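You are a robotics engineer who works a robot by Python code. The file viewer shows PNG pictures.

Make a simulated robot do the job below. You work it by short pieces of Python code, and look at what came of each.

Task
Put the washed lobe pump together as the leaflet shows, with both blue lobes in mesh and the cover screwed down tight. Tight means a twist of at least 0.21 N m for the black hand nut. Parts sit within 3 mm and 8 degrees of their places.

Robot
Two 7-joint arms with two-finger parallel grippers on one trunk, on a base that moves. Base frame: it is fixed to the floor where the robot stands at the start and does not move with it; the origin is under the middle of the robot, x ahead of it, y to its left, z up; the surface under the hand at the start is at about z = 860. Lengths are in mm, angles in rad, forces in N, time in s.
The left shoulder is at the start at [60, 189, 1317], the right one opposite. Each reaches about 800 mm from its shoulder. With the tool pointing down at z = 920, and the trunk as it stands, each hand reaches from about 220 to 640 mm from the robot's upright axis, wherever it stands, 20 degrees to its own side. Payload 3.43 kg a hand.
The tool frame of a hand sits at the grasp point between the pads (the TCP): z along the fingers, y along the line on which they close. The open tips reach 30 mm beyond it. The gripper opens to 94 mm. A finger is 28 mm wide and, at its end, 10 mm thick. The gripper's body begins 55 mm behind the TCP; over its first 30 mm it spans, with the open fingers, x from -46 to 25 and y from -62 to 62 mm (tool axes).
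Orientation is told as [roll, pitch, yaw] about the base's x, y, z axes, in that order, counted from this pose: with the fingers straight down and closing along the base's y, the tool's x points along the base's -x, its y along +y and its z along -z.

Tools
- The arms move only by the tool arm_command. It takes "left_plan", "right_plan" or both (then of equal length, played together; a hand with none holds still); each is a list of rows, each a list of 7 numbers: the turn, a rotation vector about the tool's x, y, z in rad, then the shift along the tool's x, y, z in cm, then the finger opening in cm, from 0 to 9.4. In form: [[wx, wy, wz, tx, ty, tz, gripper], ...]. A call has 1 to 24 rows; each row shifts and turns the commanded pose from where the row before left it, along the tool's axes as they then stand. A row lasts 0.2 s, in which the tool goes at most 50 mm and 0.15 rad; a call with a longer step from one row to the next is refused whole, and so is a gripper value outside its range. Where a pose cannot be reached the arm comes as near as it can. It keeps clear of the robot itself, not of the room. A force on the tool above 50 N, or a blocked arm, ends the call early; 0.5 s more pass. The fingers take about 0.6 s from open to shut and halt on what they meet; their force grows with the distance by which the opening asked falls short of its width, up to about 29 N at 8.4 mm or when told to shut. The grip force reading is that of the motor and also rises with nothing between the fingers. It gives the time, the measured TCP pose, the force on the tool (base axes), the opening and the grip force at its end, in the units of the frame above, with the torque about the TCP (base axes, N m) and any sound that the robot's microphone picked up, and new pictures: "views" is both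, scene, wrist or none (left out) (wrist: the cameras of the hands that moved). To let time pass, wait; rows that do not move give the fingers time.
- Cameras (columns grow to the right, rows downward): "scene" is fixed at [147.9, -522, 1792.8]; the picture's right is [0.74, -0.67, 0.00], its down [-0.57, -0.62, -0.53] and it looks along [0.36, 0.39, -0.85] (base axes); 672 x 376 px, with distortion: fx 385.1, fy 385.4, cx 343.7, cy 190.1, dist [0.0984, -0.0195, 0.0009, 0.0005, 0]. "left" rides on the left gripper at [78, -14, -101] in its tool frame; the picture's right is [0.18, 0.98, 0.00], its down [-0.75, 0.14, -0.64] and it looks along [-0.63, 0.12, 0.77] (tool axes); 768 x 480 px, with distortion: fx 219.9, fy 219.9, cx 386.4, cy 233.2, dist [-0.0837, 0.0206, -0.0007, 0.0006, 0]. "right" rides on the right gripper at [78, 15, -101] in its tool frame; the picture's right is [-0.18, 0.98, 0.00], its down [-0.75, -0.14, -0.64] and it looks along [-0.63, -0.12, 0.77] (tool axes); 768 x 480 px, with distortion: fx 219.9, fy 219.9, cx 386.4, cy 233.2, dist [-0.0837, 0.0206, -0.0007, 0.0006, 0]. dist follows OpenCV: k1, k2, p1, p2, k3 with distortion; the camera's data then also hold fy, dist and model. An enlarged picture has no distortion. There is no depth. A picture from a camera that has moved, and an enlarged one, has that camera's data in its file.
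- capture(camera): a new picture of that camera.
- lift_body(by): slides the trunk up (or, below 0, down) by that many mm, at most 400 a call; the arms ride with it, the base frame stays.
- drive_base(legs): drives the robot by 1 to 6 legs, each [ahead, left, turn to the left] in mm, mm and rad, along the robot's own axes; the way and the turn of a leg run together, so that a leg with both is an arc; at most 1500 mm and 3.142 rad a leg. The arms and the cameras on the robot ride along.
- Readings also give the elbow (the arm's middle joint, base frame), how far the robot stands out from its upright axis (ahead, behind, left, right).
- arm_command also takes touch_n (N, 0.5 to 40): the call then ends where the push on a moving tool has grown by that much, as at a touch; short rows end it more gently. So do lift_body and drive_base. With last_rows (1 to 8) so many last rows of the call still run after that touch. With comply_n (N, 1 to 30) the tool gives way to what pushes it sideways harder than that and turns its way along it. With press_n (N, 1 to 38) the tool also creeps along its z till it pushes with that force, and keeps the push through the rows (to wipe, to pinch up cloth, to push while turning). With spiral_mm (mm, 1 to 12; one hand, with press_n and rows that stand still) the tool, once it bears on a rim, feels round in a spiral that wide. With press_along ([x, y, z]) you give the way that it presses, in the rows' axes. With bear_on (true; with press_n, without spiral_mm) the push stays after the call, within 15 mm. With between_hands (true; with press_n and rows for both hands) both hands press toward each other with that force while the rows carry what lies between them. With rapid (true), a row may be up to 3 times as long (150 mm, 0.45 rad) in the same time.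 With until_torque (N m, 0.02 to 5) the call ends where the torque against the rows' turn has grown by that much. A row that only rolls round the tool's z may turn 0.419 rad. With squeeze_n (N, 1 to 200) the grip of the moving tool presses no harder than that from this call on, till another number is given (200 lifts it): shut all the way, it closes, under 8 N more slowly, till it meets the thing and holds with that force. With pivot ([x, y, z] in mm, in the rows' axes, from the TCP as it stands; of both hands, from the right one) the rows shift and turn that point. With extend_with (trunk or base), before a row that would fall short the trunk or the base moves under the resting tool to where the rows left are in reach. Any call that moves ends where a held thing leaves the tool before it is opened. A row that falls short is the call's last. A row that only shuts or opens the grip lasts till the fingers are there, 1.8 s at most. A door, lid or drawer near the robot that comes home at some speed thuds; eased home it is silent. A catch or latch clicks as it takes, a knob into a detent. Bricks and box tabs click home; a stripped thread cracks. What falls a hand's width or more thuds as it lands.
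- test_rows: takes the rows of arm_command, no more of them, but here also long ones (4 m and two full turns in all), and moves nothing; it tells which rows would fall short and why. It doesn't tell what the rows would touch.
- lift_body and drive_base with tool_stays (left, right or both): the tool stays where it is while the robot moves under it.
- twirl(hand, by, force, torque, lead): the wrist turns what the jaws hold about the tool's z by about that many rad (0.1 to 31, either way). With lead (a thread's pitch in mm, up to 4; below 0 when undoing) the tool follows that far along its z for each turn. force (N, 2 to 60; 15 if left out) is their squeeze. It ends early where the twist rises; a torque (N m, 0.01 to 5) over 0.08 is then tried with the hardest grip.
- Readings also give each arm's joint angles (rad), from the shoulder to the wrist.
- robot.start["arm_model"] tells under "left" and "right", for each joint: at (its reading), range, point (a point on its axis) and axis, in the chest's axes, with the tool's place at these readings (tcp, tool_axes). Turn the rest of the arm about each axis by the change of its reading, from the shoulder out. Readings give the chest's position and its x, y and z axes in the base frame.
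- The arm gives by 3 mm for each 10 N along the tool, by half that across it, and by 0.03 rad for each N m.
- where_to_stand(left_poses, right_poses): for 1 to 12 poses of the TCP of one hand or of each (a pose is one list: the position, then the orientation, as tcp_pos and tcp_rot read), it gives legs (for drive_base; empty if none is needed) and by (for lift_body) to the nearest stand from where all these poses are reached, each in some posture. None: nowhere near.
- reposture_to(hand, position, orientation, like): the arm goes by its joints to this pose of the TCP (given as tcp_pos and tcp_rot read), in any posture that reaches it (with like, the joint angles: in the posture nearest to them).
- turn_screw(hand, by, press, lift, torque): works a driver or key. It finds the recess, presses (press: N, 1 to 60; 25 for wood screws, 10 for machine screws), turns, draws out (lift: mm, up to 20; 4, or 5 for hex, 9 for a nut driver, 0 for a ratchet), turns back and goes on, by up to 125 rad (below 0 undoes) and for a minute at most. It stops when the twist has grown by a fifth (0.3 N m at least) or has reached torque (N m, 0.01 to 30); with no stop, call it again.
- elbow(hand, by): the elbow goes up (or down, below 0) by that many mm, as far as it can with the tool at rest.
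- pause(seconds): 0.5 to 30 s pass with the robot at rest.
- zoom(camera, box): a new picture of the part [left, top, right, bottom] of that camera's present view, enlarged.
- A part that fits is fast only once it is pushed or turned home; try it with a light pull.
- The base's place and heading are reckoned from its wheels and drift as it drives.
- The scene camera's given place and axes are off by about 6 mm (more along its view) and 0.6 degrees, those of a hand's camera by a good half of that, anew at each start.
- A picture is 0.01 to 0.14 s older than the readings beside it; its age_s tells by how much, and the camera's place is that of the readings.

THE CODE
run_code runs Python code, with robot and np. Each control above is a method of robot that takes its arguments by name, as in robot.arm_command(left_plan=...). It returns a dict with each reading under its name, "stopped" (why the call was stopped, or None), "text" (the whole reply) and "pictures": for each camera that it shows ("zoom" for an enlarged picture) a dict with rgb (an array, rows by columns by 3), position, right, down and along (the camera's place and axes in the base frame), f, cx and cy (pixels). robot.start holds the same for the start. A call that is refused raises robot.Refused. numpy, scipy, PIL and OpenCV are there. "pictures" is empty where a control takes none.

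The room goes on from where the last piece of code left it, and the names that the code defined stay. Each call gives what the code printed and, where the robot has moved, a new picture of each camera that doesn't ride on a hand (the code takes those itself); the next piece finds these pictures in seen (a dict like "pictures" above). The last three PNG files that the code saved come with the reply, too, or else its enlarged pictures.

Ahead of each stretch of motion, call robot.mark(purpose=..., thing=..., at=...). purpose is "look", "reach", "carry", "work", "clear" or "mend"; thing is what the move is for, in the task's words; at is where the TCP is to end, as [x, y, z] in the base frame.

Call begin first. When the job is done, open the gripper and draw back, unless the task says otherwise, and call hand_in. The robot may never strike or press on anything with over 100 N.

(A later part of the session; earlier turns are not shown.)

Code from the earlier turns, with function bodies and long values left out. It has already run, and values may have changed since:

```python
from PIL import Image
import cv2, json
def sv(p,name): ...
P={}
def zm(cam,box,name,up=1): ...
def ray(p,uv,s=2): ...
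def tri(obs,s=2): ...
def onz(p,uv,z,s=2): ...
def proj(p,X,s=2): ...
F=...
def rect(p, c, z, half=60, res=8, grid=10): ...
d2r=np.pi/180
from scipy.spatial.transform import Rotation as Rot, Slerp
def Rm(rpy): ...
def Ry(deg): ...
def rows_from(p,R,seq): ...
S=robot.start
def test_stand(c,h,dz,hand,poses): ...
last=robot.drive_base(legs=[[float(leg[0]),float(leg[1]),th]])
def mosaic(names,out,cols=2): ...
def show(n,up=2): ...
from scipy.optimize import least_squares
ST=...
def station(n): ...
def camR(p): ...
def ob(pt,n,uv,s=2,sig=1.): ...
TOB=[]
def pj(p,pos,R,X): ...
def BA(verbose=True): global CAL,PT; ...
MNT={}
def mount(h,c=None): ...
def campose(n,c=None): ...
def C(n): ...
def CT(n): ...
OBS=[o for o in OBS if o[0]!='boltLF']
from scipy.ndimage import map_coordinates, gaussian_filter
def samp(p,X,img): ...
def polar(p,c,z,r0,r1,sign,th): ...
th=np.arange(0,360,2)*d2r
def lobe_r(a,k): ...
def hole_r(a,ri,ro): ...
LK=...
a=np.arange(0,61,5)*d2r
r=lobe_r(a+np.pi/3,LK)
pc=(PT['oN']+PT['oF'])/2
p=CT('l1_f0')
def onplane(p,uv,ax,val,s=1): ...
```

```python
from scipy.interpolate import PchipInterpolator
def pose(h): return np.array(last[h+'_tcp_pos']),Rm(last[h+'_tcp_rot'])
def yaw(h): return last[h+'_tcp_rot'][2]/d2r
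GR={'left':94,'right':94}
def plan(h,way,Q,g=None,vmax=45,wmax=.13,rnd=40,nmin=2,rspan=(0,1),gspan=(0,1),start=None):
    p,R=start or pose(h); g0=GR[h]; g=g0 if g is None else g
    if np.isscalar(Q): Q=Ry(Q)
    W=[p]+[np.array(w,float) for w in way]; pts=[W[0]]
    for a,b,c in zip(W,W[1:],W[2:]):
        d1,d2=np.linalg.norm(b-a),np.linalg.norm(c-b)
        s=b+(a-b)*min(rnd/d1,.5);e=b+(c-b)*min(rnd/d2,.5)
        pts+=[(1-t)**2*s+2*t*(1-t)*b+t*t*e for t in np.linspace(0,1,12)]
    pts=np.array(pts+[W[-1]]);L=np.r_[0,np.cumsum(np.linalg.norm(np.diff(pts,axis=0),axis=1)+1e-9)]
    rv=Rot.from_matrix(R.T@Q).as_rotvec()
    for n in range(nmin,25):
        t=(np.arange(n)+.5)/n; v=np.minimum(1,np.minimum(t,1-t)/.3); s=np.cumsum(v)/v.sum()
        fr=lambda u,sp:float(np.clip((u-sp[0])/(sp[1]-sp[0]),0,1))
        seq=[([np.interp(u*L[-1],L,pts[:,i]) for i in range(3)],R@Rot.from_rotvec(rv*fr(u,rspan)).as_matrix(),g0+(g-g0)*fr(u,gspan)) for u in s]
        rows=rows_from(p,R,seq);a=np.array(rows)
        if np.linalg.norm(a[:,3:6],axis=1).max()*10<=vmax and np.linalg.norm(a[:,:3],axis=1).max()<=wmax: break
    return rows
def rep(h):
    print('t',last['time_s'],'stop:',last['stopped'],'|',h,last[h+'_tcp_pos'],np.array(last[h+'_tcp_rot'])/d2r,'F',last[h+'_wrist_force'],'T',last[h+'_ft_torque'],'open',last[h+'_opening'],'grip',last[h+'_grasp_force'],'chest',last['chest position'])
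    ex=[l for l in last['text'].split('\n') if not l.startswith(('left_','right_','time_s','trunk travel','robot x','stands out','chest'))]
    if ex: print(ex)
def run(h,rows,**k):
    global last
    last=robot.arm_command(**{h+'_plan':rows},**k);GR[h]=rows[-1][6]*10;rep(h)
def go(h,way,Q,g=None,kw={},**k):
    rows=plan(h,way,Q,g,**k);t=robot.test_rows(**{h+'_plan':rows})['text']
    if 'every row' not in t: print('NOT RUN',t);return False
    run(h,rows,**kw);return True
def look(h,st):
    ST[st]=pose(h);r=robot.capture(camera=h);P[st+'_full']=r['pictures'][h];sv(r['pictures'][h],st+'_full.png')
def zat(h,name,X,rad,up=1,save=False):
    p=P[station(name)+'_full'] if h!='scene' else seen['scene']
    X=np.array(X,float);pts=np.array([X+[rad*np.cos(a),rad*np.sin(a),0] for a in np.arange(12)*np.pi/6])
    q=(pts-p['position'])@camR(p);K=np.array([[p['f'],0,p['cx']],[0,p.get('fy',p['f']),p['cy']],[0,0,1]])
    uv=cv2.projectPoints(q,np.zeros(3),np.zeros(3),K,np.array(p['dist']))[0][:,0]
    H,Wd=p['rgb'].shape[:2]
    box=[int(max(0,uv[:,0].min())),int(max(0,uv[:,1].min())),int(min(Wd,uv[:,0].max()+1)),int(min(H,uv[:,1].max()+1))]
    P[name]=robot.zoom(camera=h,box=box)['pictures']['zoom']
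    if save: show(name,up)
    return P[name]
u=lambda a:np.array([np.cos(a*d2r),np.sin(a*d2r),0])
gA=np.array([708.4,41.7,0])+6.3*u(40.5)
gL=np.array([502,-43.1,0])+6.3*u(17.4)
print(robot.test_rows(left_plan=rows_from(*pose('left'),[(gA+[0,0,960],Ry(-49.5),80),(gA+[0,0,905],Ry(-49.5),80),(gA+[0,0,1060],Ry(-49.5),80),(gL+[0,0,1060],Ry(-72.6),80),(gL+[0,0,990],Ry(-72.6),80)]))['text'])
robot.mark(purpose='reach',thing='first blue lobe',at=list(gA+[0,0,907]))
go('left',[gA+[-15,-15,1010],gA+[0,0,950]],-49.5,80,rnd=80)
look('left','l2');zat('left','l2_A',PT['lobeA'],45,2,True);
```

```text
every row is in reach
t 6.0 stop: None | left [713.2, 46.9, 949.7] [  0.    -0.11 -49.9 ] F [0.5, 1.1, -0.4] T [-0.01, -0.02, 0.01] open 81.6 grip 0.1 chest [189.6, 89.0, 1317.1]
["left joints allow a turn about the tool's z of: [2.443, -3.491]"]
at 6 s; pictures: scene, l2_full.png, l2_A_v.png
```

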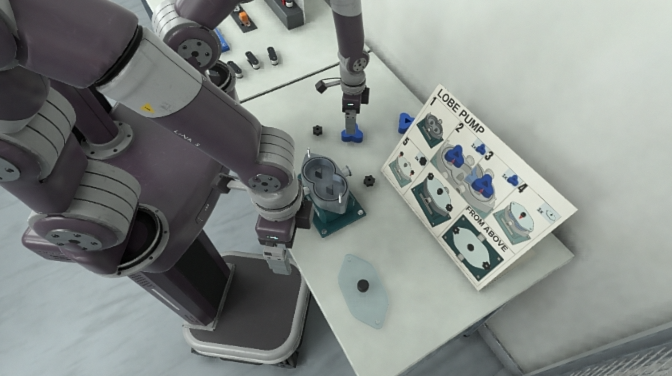

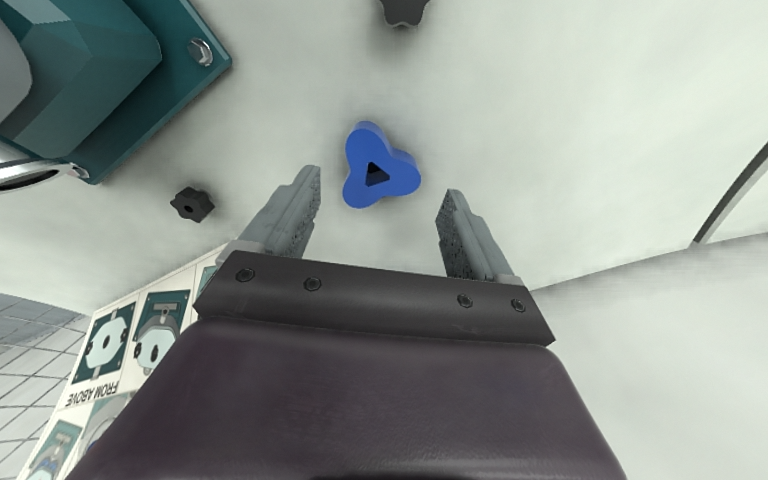

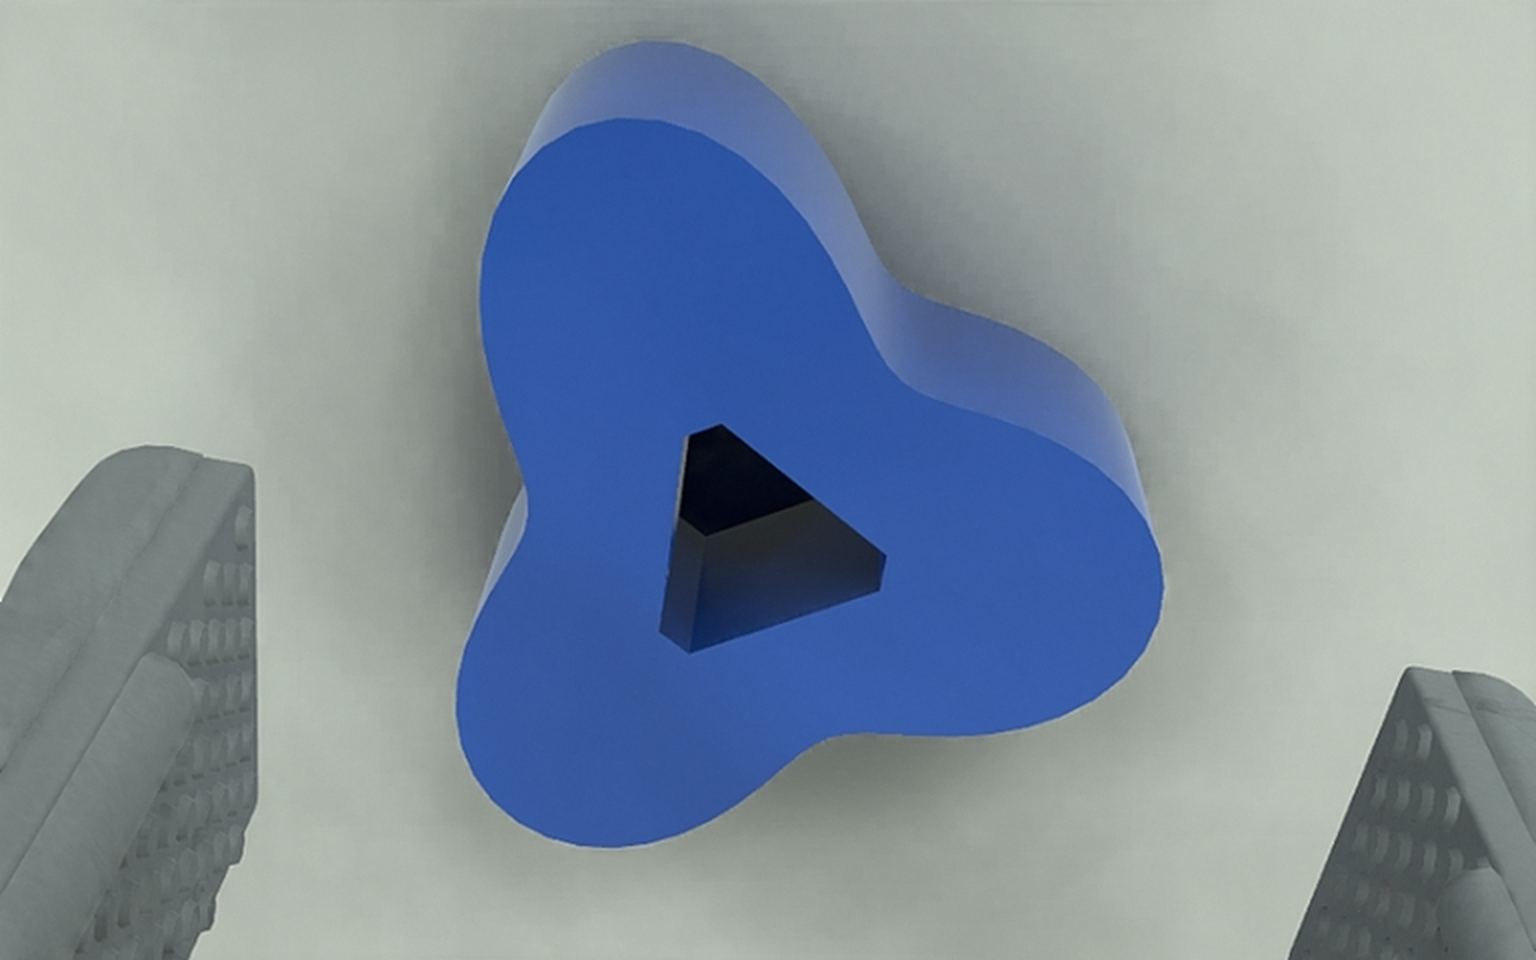

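```python
def edgefit(p,model,x0,free,win=(14,6,3,3),chan=None,prior=None,thr=2.,draw=None):
    # model(x)-> points, points nudged along the normal
    rgb=p['rgb'].astype(float); ch=[gaussian_filter(c,.8) for c in (chan(rgb) if chan else [rgb[...,i] for i in range(3)])]
    x=np.array(x0,float)
    for w in win:
        X,Xn=model(x);uv=proj(p,X,1);tg=proj(p,Xn,1)-uv;tg/=np.linalg.norm(tg,axis=1)[:,None];nr=np.c_[tg[:,1],-tg[:,0]]
        s=np.arange(-w,w+.01,.25);q=uv[:,None]+nr[:,None]*s[None,:,None]
        g=np.sqrt(sum(np.gradient(map_coordinates(c,[q[...,1],q[...,0]],order=3,cval=np.nan),.25,axis=1)**2 for c in ch))
        ok=~np.isnan(g).any(1);g=np.nan_to_num(g);i=g.argmax(1);ok&=(g.max(1)>thr)&(i>0)&(i<len(s)-1)
        e=uv+nr*s[i][:,None]
        def f(y):
            z=x.copy();z[free]=y;r=((proj(p,model(z)[0],1)-e)*nr).sum(1)[ok]
            return r
        so=least_squares(f,x[free],loss='cauchy',f_scale=max(.6,w/5));x[free]=so.x
    if draw:
        im=cv2.resize(p['rgb'],None,fx=2,fy=2,interpolation=cv2.INTER_CUBIC)
        for a in proj(p,model(x)[0],2): cv2.circle(im,(int(round(a[0])),int(round(a[1]))),1,(255,40,0),-1)
        Image.fromarray(im).save(draw)
    return x,int(ok.sum()),round(float(np.median(np.abs(so.fun))),2)
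def place(x,M): return M@Rot.from_euler('zxy',[x[3],x[4],x[5]],degrees=True).as_matrix().T+x[:3]
def lobe_pts(da=0):
    a=np.arange(0,360,2)*d2r+da;r=28.73+8.62*np.cos(3*a);b=np.arange(0,360,4)*d2r+da;h=hole_r(b,7.37,11.72)
    return np.r_[np.c_[r*np.cos(a),r*np.sin(a),0*a],np.c_[h*np.cos(b),h*np.sin(b),0*b]]
LM0,LM1=lobe_pts(),lobe_pts(.002)
lobe_model=lambda x:(place(x,LM0),place(x,LM1))
xa=edgefit(C('l2_A'),lobe_model,[708.4,41.7,887,40.5,0,0],[0,1,2,3]);print(xa)
print(edgefit(C('l2_A'),lobe_model,xa[0],[0,1,2,3,4,5],win=(3,3)))
top=onz(C('l2_A'),(690,653),xa[0][2]);o,d=ray(C('l2_A'),(707,536));t=((top-o)[:2]@d[:2])/(d[:2]@d[:2]);print('hole bottom',top,o+t*d)
uv=proj(C('l2_A'),xa[0][:3],1);ob('lobeA','l2_A',uv,1,.5)
zat('left','l2_nutR',PT['nutR'],25,2,True);
```

```text
(array([709.25,  42.05, 887.45,  40.52,   0.  ,   0.  ]), 269, 0.01)
(array([709.25,  42.06, 887.47,  40.51,  -0.03,   0.05]), 269, 0.02)
hole bottom [713.13  30.89 887.45] [713.18  30.94 862.38]
at 6 s; pictures: l2_nutR_v.png
```

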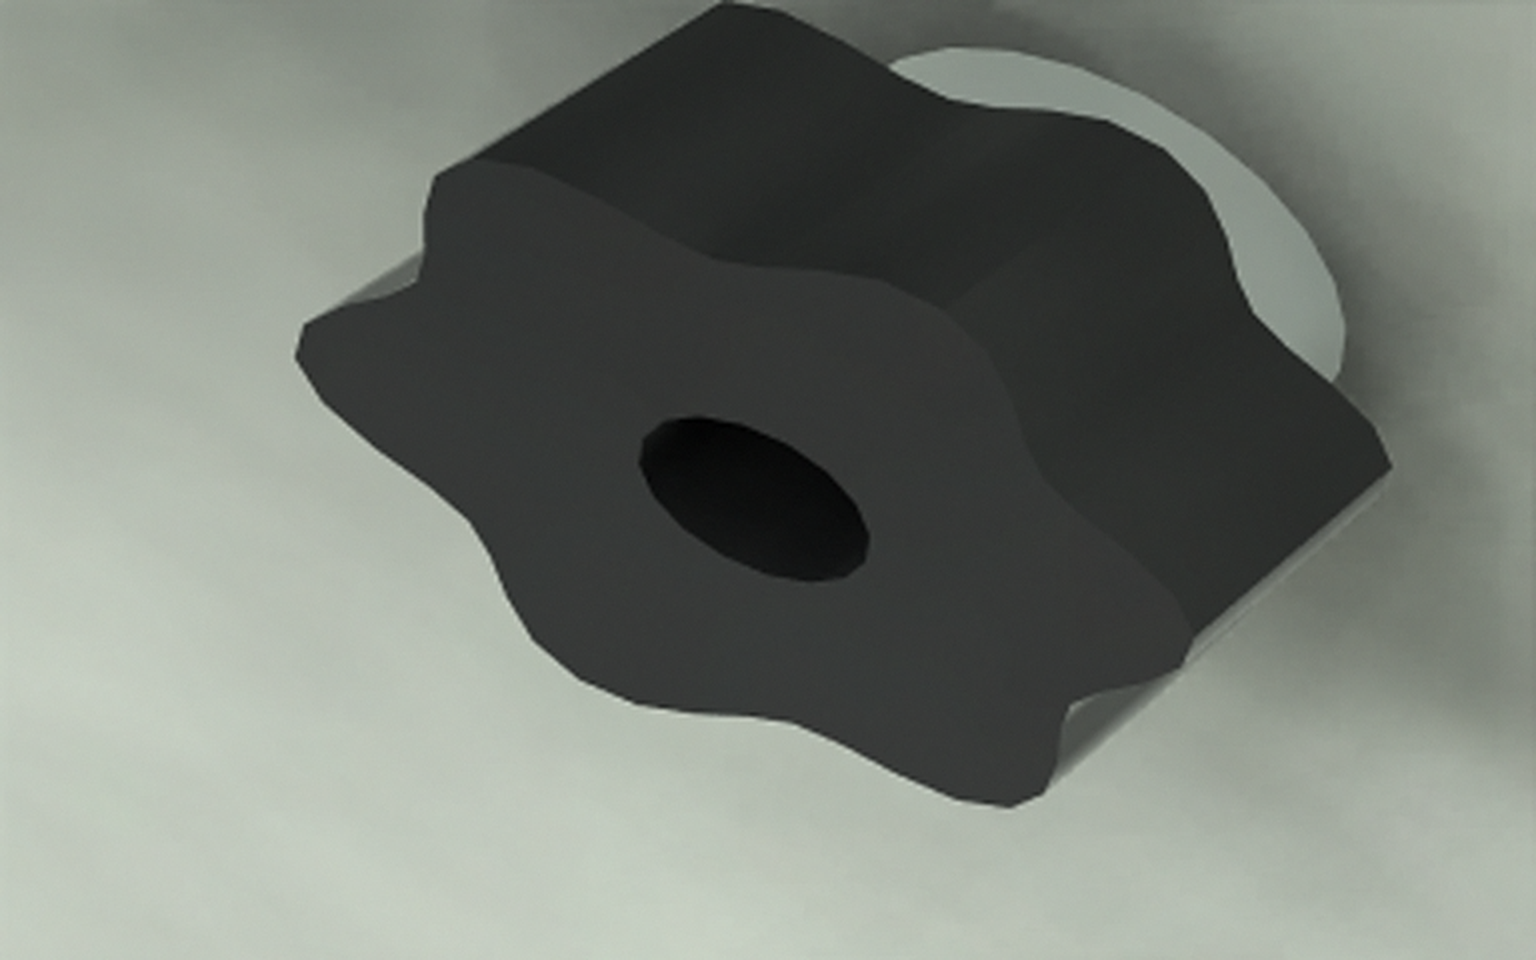

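```python
ob('nutR','l2_nutR',(754,498),2,1.5)
gA=np.array([709.25,42.05,0])+6.3*u(40.5)
go('left',[gA+[0,0,906.5]],-49.5,72,vmax=20)
look('left','l3');zat('left','l3_A',PT['lobeA'],45,2,True)
def in_tool(h,x):
    t,R=pose(h);return R.T@(x[:3]-t),(x[3]-yaw(h))
xa=edgefit(C('l3_A'),lobe_model,xa[0],[0,1,2,3]);print(xa,in_tool('left',xa[0]))
```

```text
t 7.2 stop: None | left [712.8, 45.4, 914.2] [ -0.8   -0.34 -49.39] F [-0.9, 4.3, 19.4] T [-0.55, 0.44, -0.07] open 73.2 grip 0.1 chest [185.9, 89.9, 1317.6]
["left joints allow a turn about the tool's z of: [2.443, -3.491]"]
(array([709.64,  43.03, 887.87,  40.64,   0.  ,   0.  ]), 40, 0.96) (array([ 0.42, -3.57, 26.38]), np.float64(90.02409774794657))
at 7 s; pictures: scene, l3_full.png, l3_A_v.png
```

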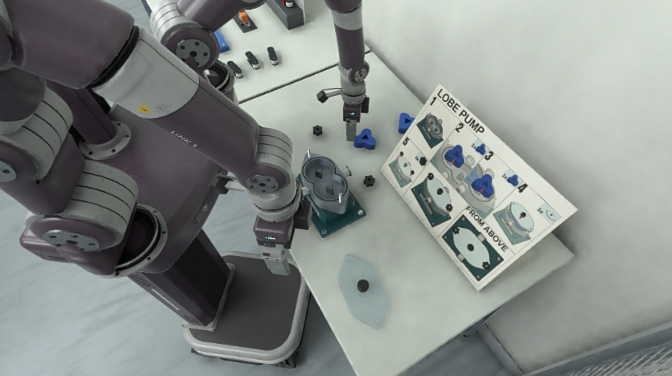

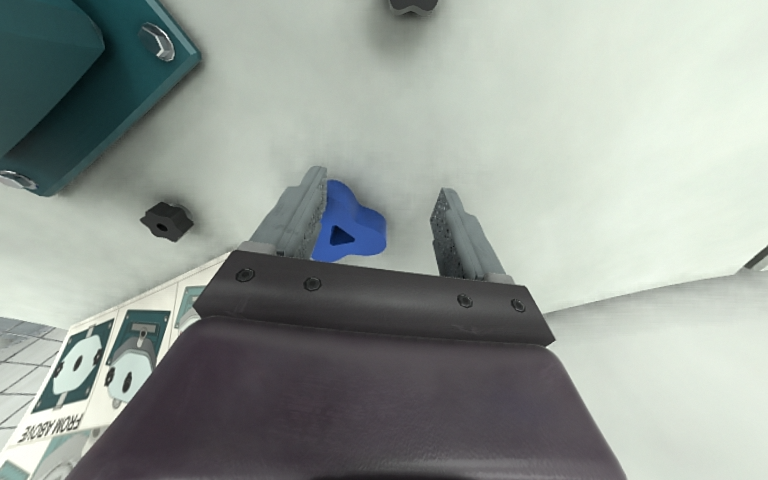

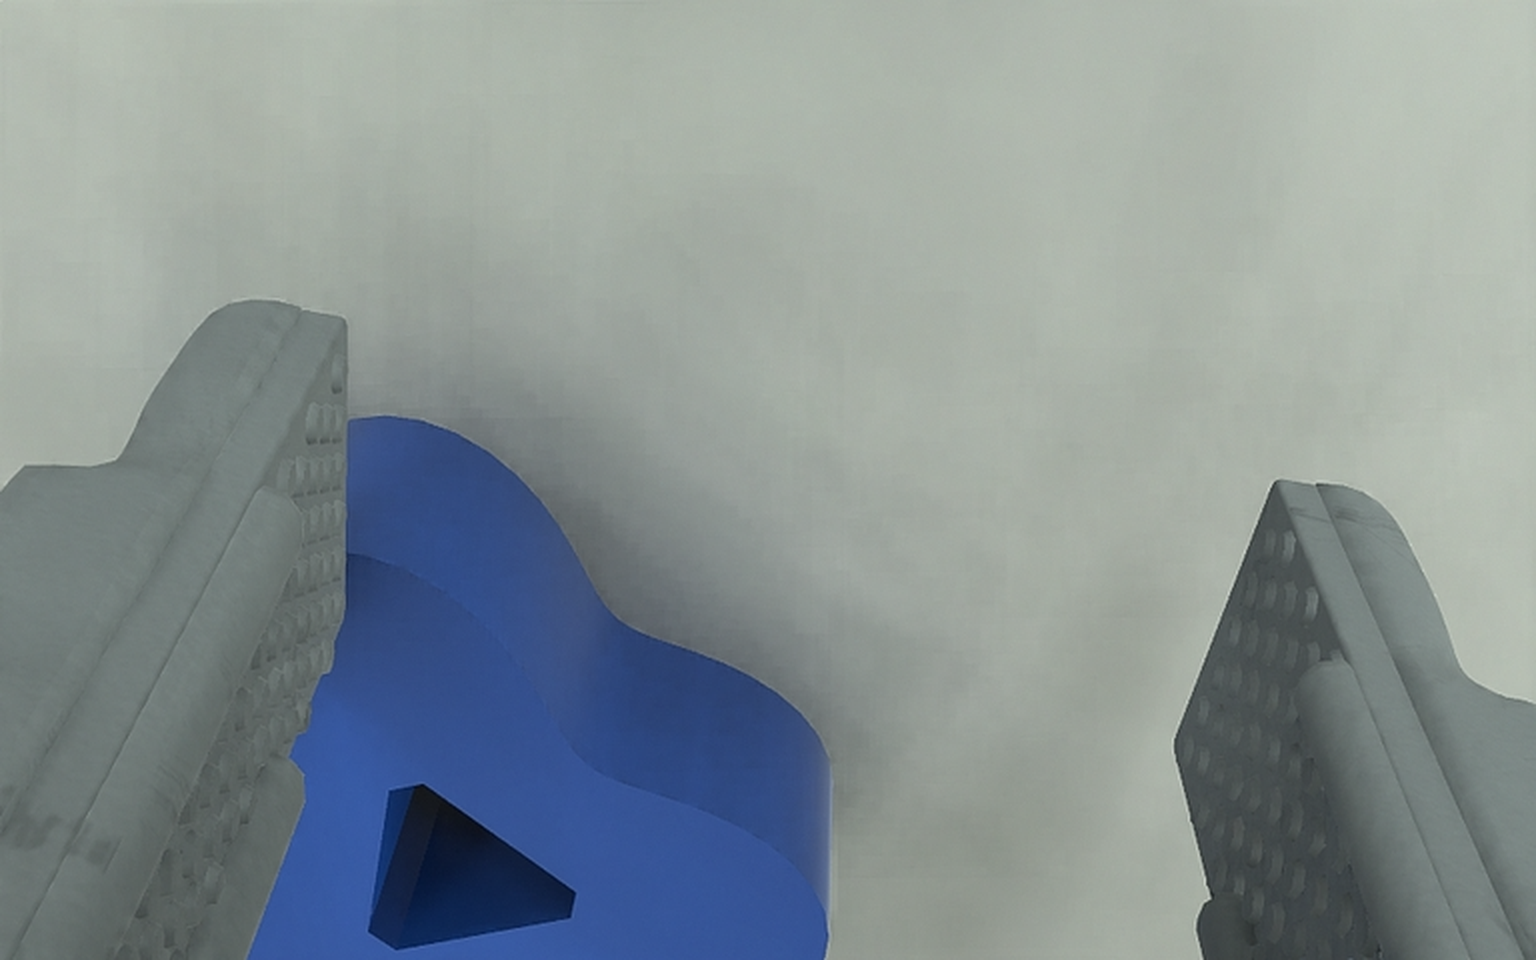

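```python
print(last['text'])
zm('left',[270,150,420,275],'l3_A2',2)
zm('scene',[330,110,390,160],'s3_A',2)
print(np.array(plan('left',[gA+[0,0,906.5]],-49.5,72,vmax=20,start=ST['l2'])))
```

```text
time_s: 7.2
left_tcp_pos: [712.8, 45.4, 914.2]
left_tcp_rot: [-0.014, -0.006, -0.862]
left_wrist_force: [-0.9, 4.3, 19.4]
left_ft_torque: [-0.55, 0.44, -0.07]
left_opening: 73.2
left_grasp_force: 0.1
left_joint angles: [0.586, 0.972, 0.529, 1.51, 0.113, 0.136, -0.66]
left_elbow: [648.0, 68.2, 1382.9]
right_tcp_pos: [266.5, -249.8, 1210.3]
right_tcp_rot: [0.0, 0.001, -0.904]
right_wrist_force: [0.3, 0.3, 0.1]
right_ft_torque: [0.01, -0.01, 0.0]
right_opening: 93.6
right_grasp_force: 0.2
right_joint angles: [-0.161, 0.037, 0.22, 2.29, 0.0, 0.595, 0.159]
right_elbow: [132.2, -127.0, 1620.9]
left joints allow a turn about the tool's z of: [2.443, -3.491]
trunk travel left (down, up): [-889.0, 101.0]
robot x, y, heading: [182.0, 92.3, -0.903]
stands out: [412.0, 241.0, 440.0, 264.0]
chest position: [185.9, 89.9, 1317.6]
chest axes: [[0.6202, -0.7844, 0.0006], [0.7844, 0.6202, 0.0], [-0.0004, 0.0004, 1.0]]
l3_A2 3.72 times; it has an f, cx and cy of its own (480, 768, 3) 818.1 544.9 320.1
s3_A 7.59 times; it has an f, cx and cy of its own (378, 672, 3) 2923.4 212.8 605.2
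[[-0.    0.   -0.   -0.02  0.    0.64  7.2 ]
 [-0.    0.   -0.   -0.04  0.01  1.52  7.2 ]
 [-0.    0.   -0.   -0.04  0.01  1.52  7.2 ]
 [-0.    0.   -0.   -0.02  0.    0.64  7.2 ]]
at 7 s; pictures: l3_A2.png, s3_A.png
```

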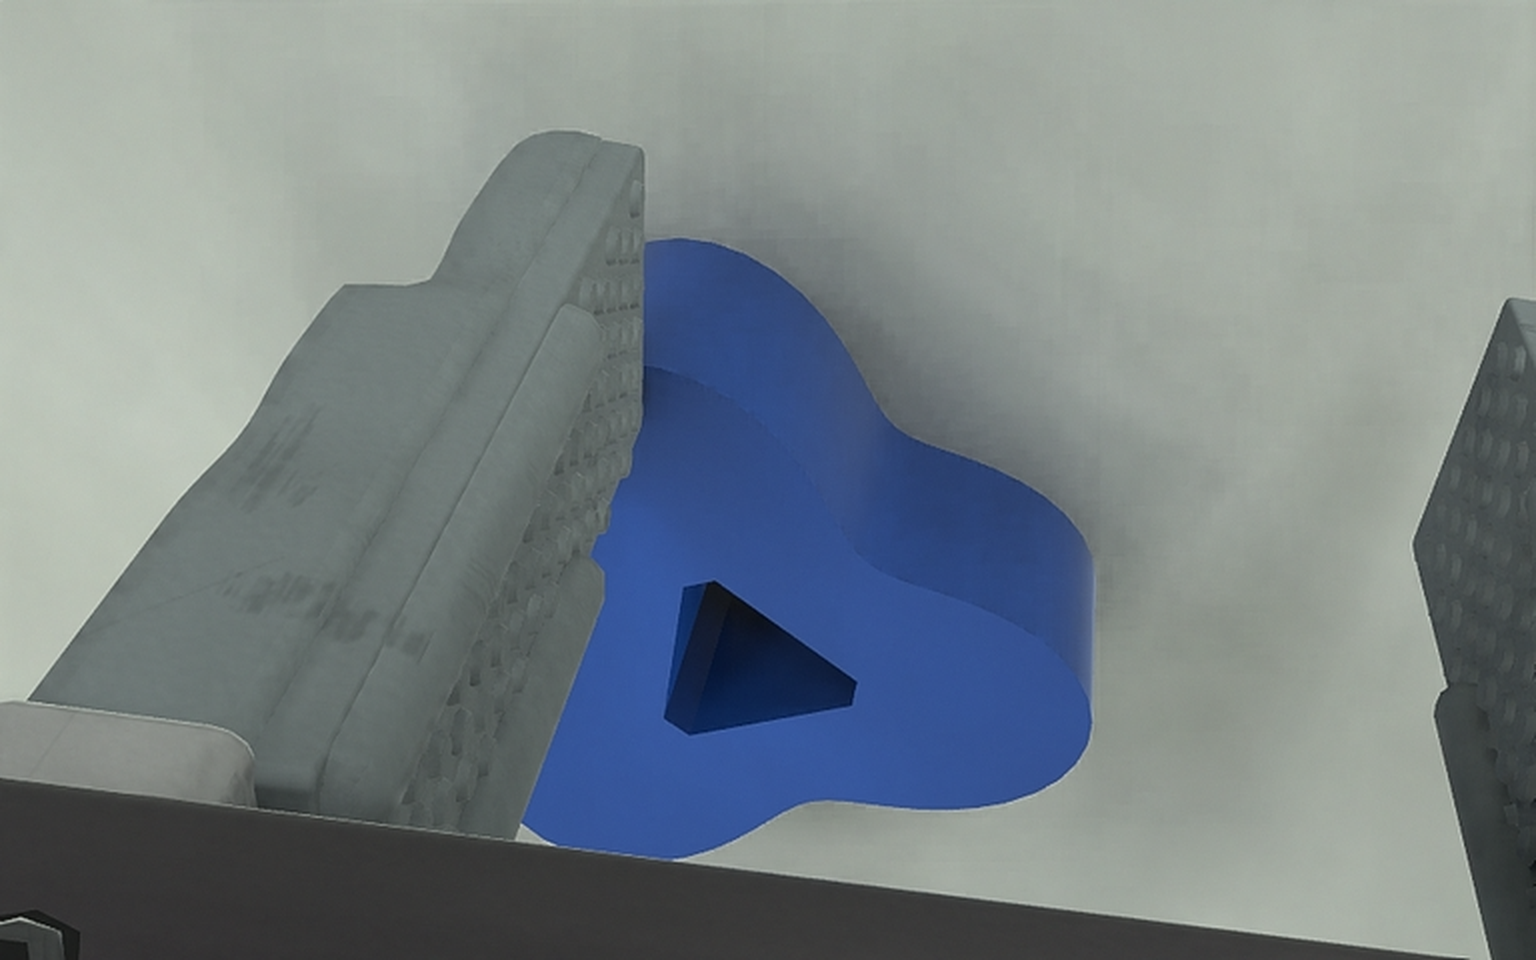

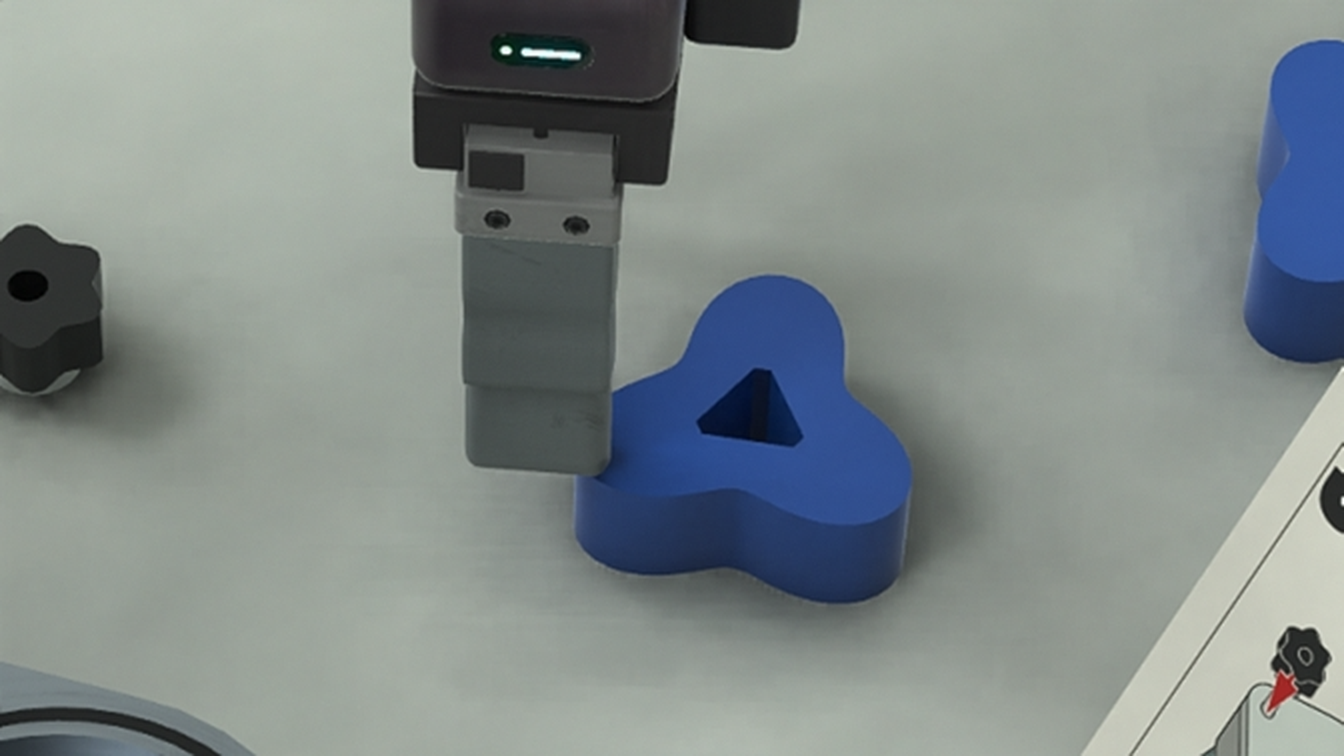

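```python
c=onz(C('l3_A2'),(742,671),887.4);print(c,onz(C('s3_A'),(754,413),887.4))
xa=edgefit(C('l3_A2'),lobe_model,[*c,40.5,0,0],[0,1,2,3]);print(xa,in_tool('left',xa[0]))
print(edgefit(C('l3_A2'),lobe_model,xa[0],[0,1,2,3,4,5],win=(3,3)))
p=CT('l3_A2')
for uv in [(643,150),(643,425)]: print(onplane(p,uv,1,-(73.2/2+1.26),2))
for uv in [(1508,299),(1413,545)]: print(onplane(p,uv,1,(73.2/2+1.26),2))
zm('scene',[290,105,430,215],'s3_all',2)
for k in ['nutL','nutR','lobeB','studLtop']: print(k,proj(C('s3_all'),PT[k]))
```

```text
[718.14  -3.93 887.4 ] [718.74  -4.57 887.4 ]
(array([718.15,  -3.74, 887.28,  35.52,   0.  ,   0.  ]), 231, 0.03) (array([-40.63, -27.54,  27.55]), np.float64(84.90822695984153))
(array([718.2 ,  -3.81, 887.2 ,  35.47,  -0.13,   0.04]), 231, 0.05)
[ 13.34 -37.86  30.8 ]
[-14.93 -37.86  32.02]
[13.62 37.86 30.38]
[-13.94  37.86  30.37]
s3_all 3.45 times; it has an f, cx and cy of its own (378, 672, 3) 1328.2 280.2 291.8
nutL [379.76 163.28]
nutR [737.13 511.6 ]
lobeB [997.42 108.87]
studLtop [319.38 295.94]
at 7 s; pictures: s3_all.png
```

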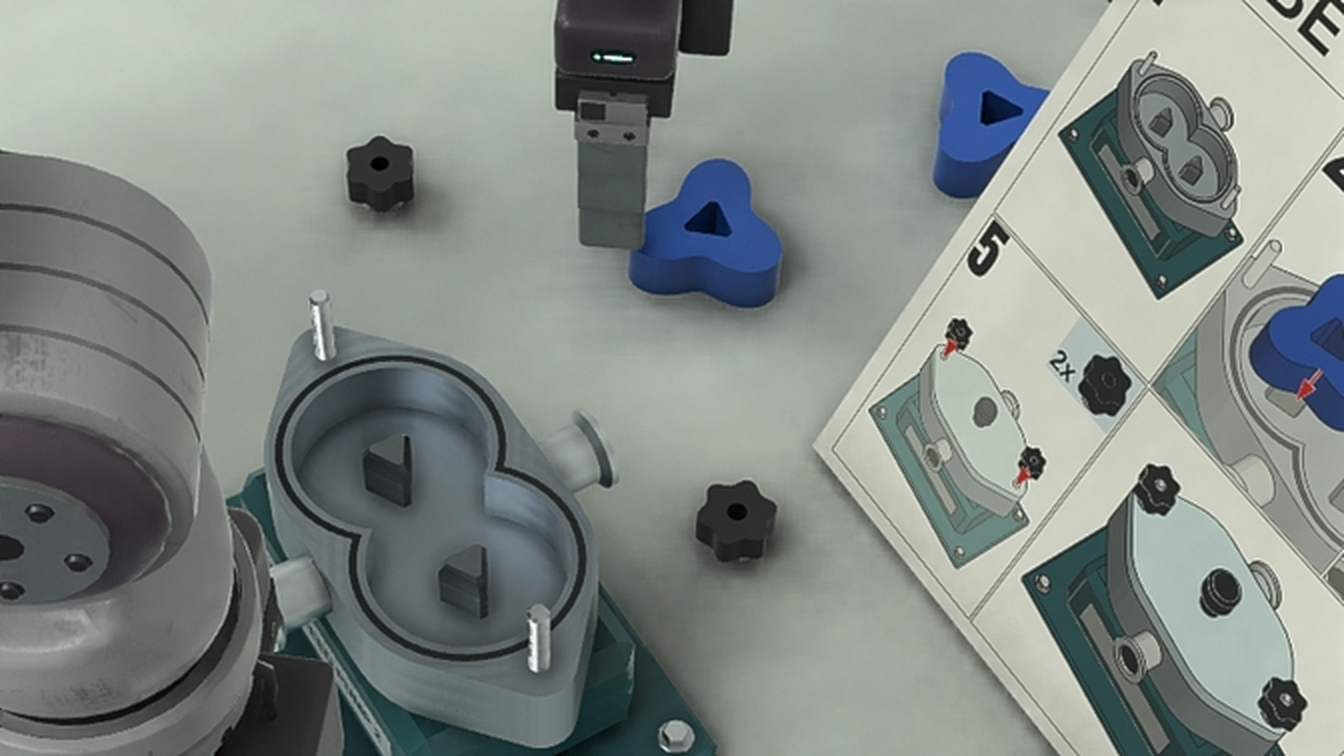

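```python
gA=np.array([718.2,-3.8,0])+6.3*u(35.5)
robot.mark(purpose='mend',thing='first blue lobe (it has shifted)',at=list(gA+[0,0,905]))
p0=pose('left')[0]
go('left',[p0+[0,0,30],gA+[0,0,938]],-54.5,76,vmax=20,rnd=14,rspan=(.3,1),gspan=(.3,.4))
look('left','l4');zat('left','l4_A',xa[0][:3],48,2,True)
xa=edgefit(C('l4_A'),lobe_model,xa[0],[0,1,2,3]);print(xa,in_tool('left',xa[0]))
```

```text
t 8.7 stop: None | left [724.4, -0.4, 931.7] [  0.74   0.4  -54.43] F [-0.1, 0.1, 0.0] T [0.04, -0.02, -0.02] open 76.3 grip 0.0 chest [188.3, 88.6, 1317.4]
["left joints allow a turn about the tool's z of: [2.443, -3.316]"]
(array([718.93,  -4.23, 886.48,  35.32,   0.  ,   0.  ]), 270, 0.02) (array([-0.25, -7.26, 45.13]), np.float64(89.75316991119115))
at 9 s; pictures: scene, l4_full.png, l4_A_v.png
```

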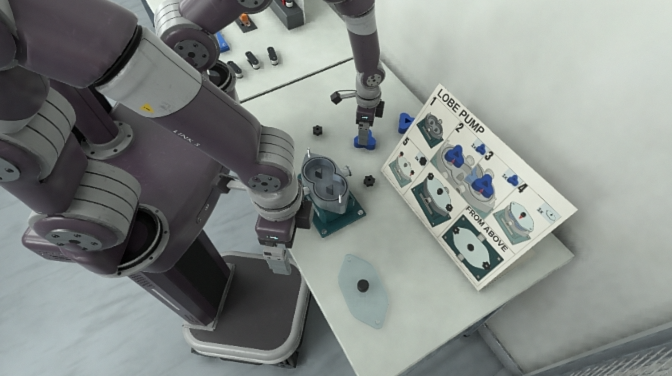

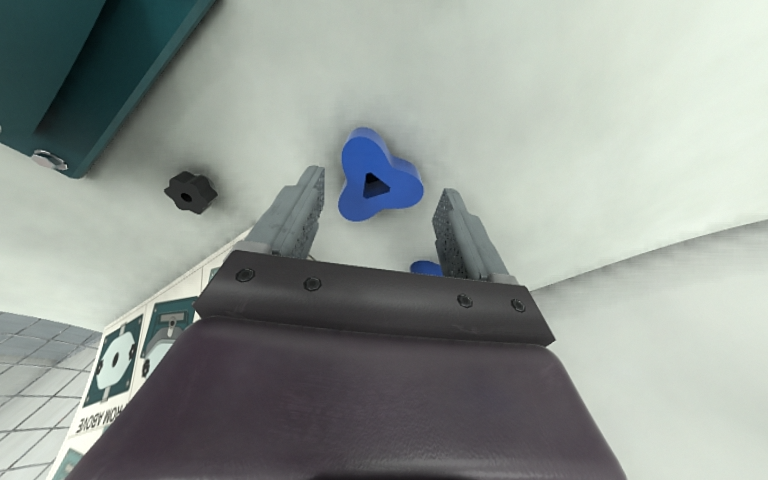

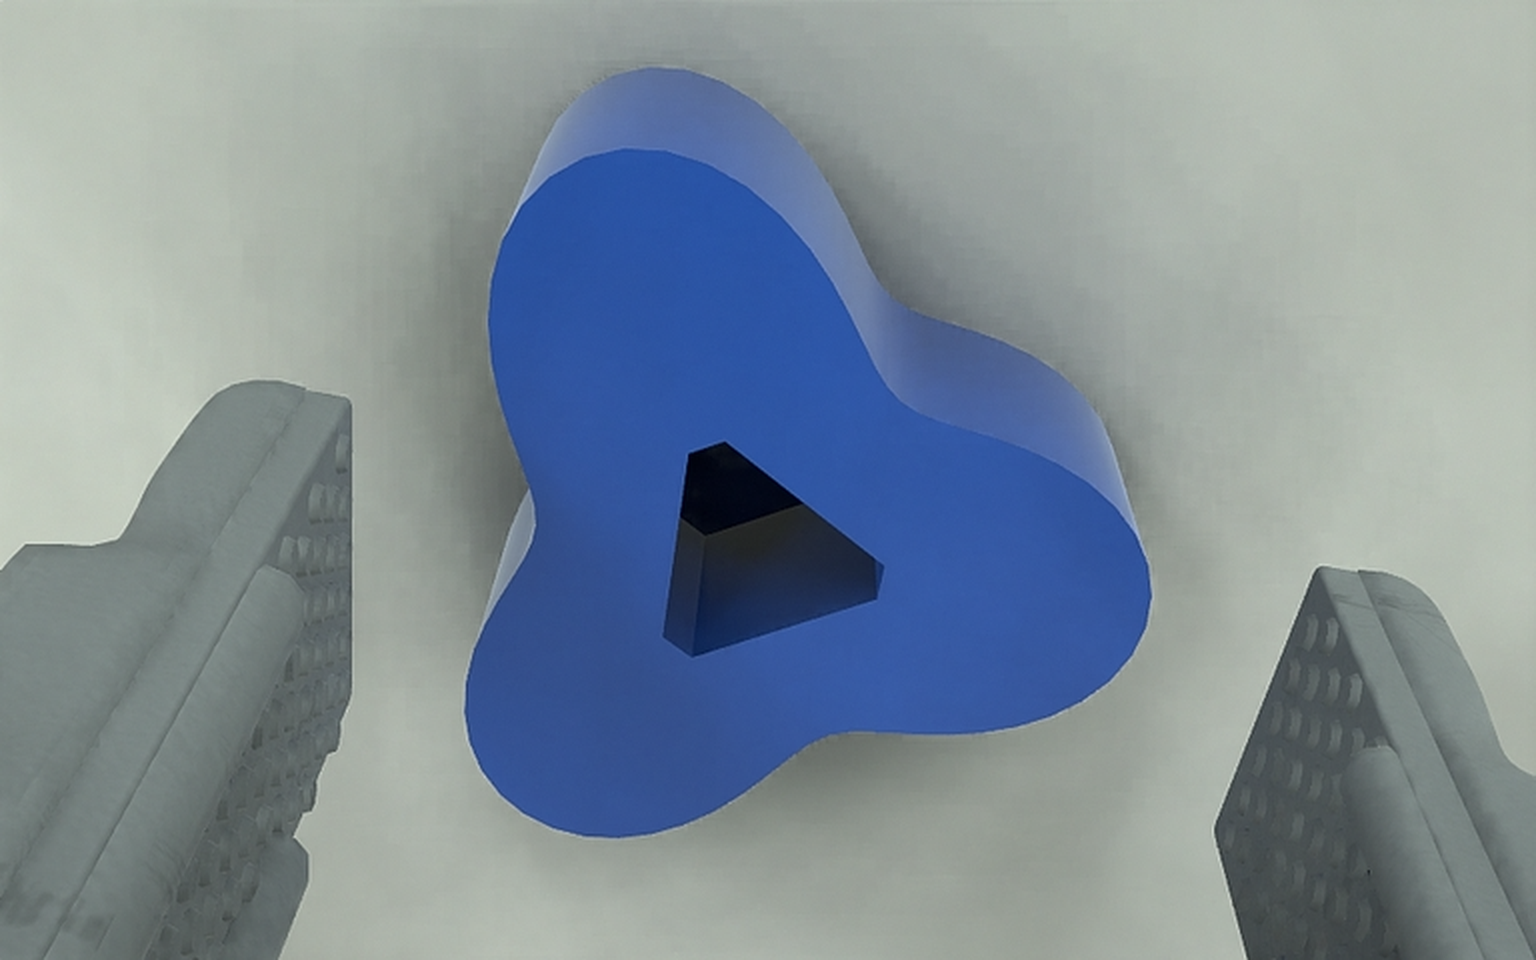

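```python
gA=np.array([*xa[0][:2],0])+6.3*u(xa[0][3])
robot.mark(purpose='reach',thing='first blue lobe',at=list(gA+[0,0,905]))
go('left',[gA+[0,0,905]],xa[0][3]-90,76,vmax=20,kw=dict(touch_n=6))
look('left','l5');zat('left','l5_A',xa[0][:3],48)
xa=edgefit(C('l5_A'),lobe_model,xa[0],[0,1,2,3]);it=in_tool('left',xa[0]);print(xa,it)
if xa[1]>200 and xa[2]<.2 and abs(it[0][0])<1.2 and abs(it[0][1]+6.3)<2:
    run('left',[[0,0,0,0,0,0,0]])
    look('left','l6');zat('left','l6_A',xa[0][:3],48,2,True)
    xa=edgefit(C('l6_A'),lobe_model,xa[0],[0,1,2,3,4,5]);print(xa,in_tool('left',xa[0]))
```

```text
t 10.1 stop: None | left [725.4, -0.9, 904.7] [ -0.34  -0.06 -54.2 ] F [0.3, 0.7, 0.6] T [-0.02, 0.0, 0.0] open 76.3 grip 0.2 chest [188.7, 88.4, 1317.4]
["left joints allow a turn about the tool's z of: [2.443, -3.491]"]
(array([719.73,  -3.66, 886.4 ,  35.36,   0.  ,   0.  ]), 269, 0.01) (array([ 1.1 , -6.1 , 18.34]), np.float64(89.55837460028908))
t 11.1 stop: None | left [725.1, -1.2, 904.8] [  0.06   0.11 -54.32] F [-0.5, 0.0, -0.4] T [0.0, -0.01, 0.03] open 61.4 grip 28.8 chest [188.5, 88.5, 1317.4]
["left joints allow a turn about the tool's z of: [2.443, -3.491]"]
(array([719.51,  -3.96, 887.08,  35.26,  -0.01,   0.15]), 266, 0.04) (array([ 0.98, -6.17, 17.72]), np.float64(89.57942336773652))
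at 11 s; pictures: scene, l5_full.png, l6_full.png, l6_A_v.png
```

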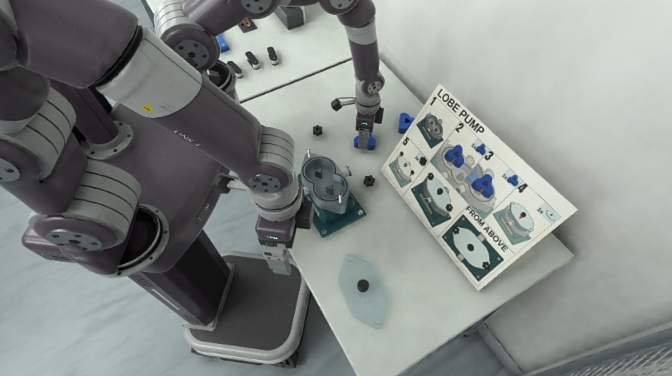

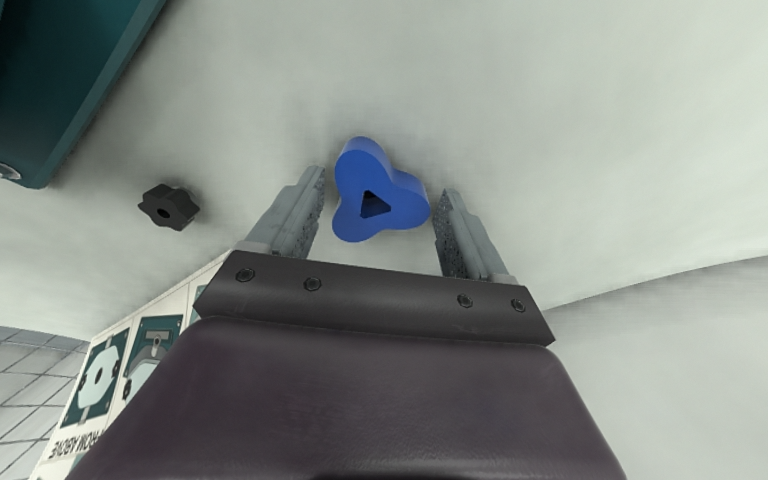

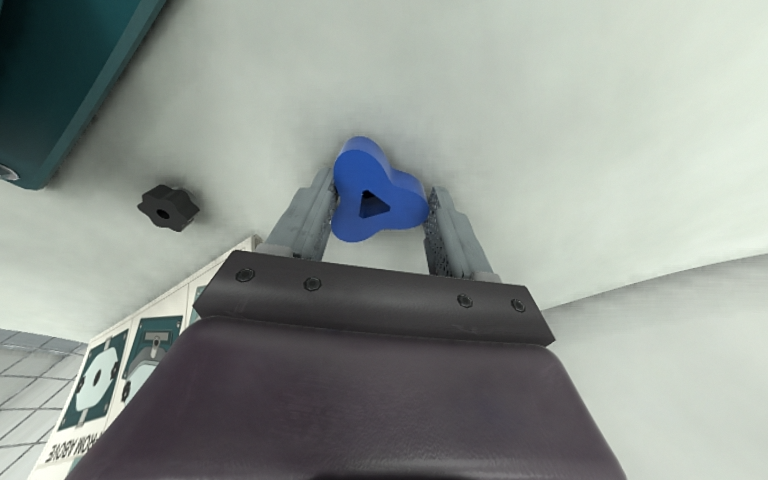

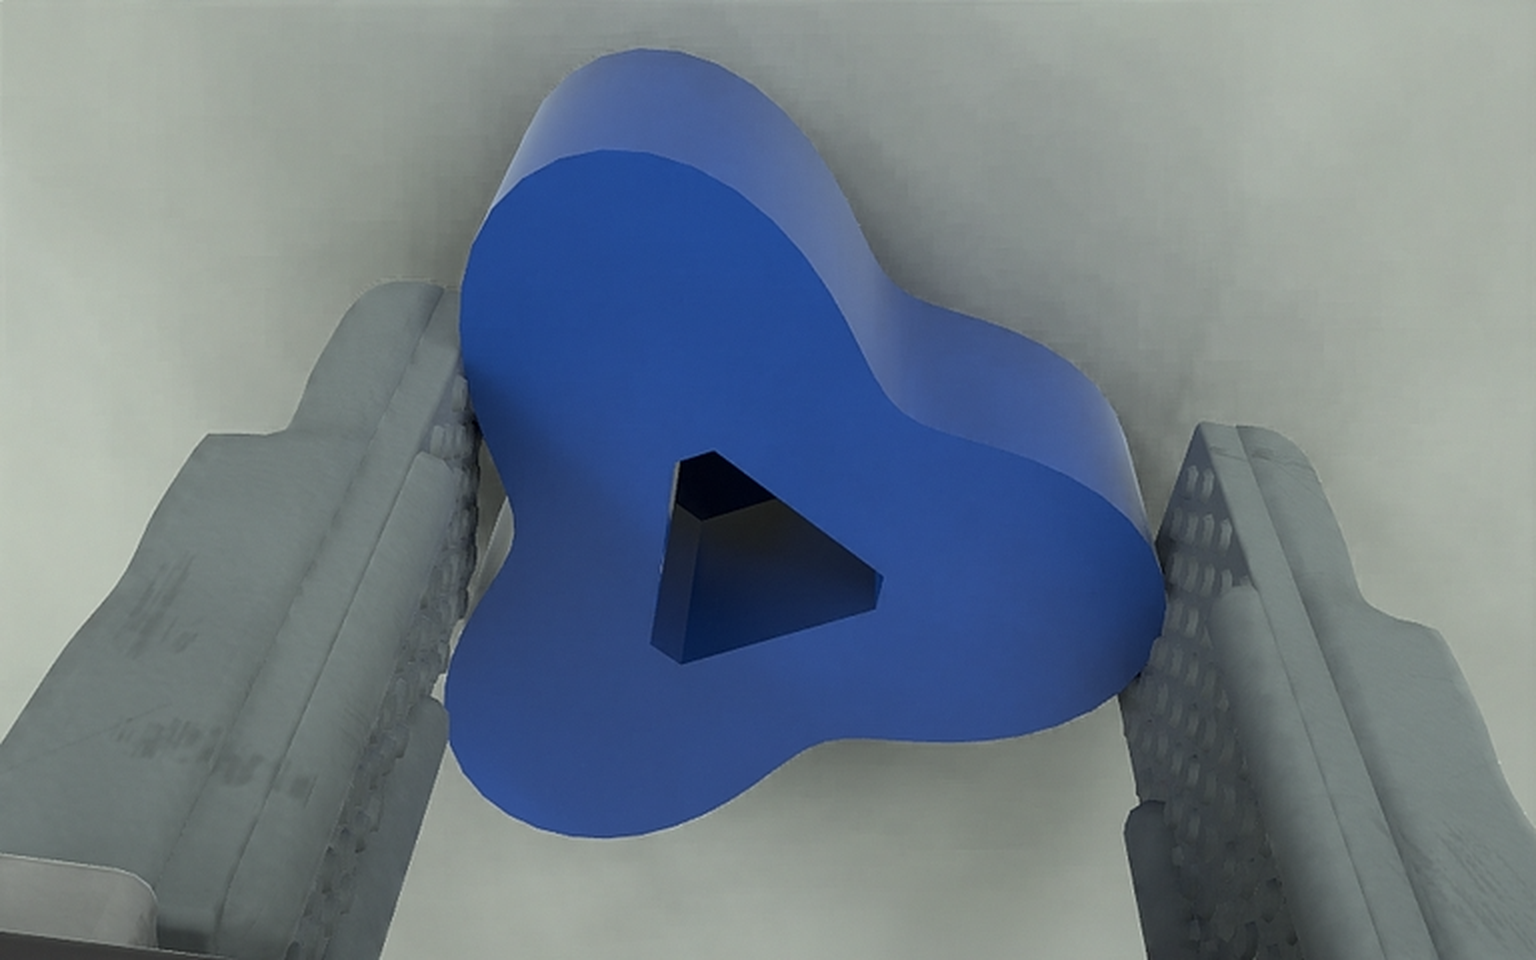

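```python
it=in_tool('left',xa[0]);ps=17.4-it[1]
tL=np.array([502,-43.1,962.2+25])-Ry(ps)@it[0];print(tL,ps)
robot.mark(purpose='carry',thing='first blue lobe onto the left shaft',at=list(tL-[0,0,11]))
p0=pose('left')[0]
go('left',[[p0[0]-5,p0[1],1060],[tL[0],tL[1],1062],tL+[0,0,12]],ps,0,vmax=42,rnd=90,rspan=(.1,.8))
look('left','l7');zat('left','l7_A',tL-[0,0,25],62,2,True);zat('left','l7_pump',pc,90,2,True);
```

```text
[ 508.18  -42.14 1004.92] -72.17942336773652
t 14.7 stop: None | left [508.5, -42.1, 1017.0] [ -0.17   0.11 -72.54] F [0.3, -0.4, -1.0] T [0.03, 0.0, -0.01] open 61.4 grip 28.5 chest [187.6, 88.0, 1314.7]
["left joints allow a turn about the tool's z of: [5.585, -6.109]"]
at 15 s; pictures: scene, l7_full.png, l7_A_v.png, l7_pump_v.png
```

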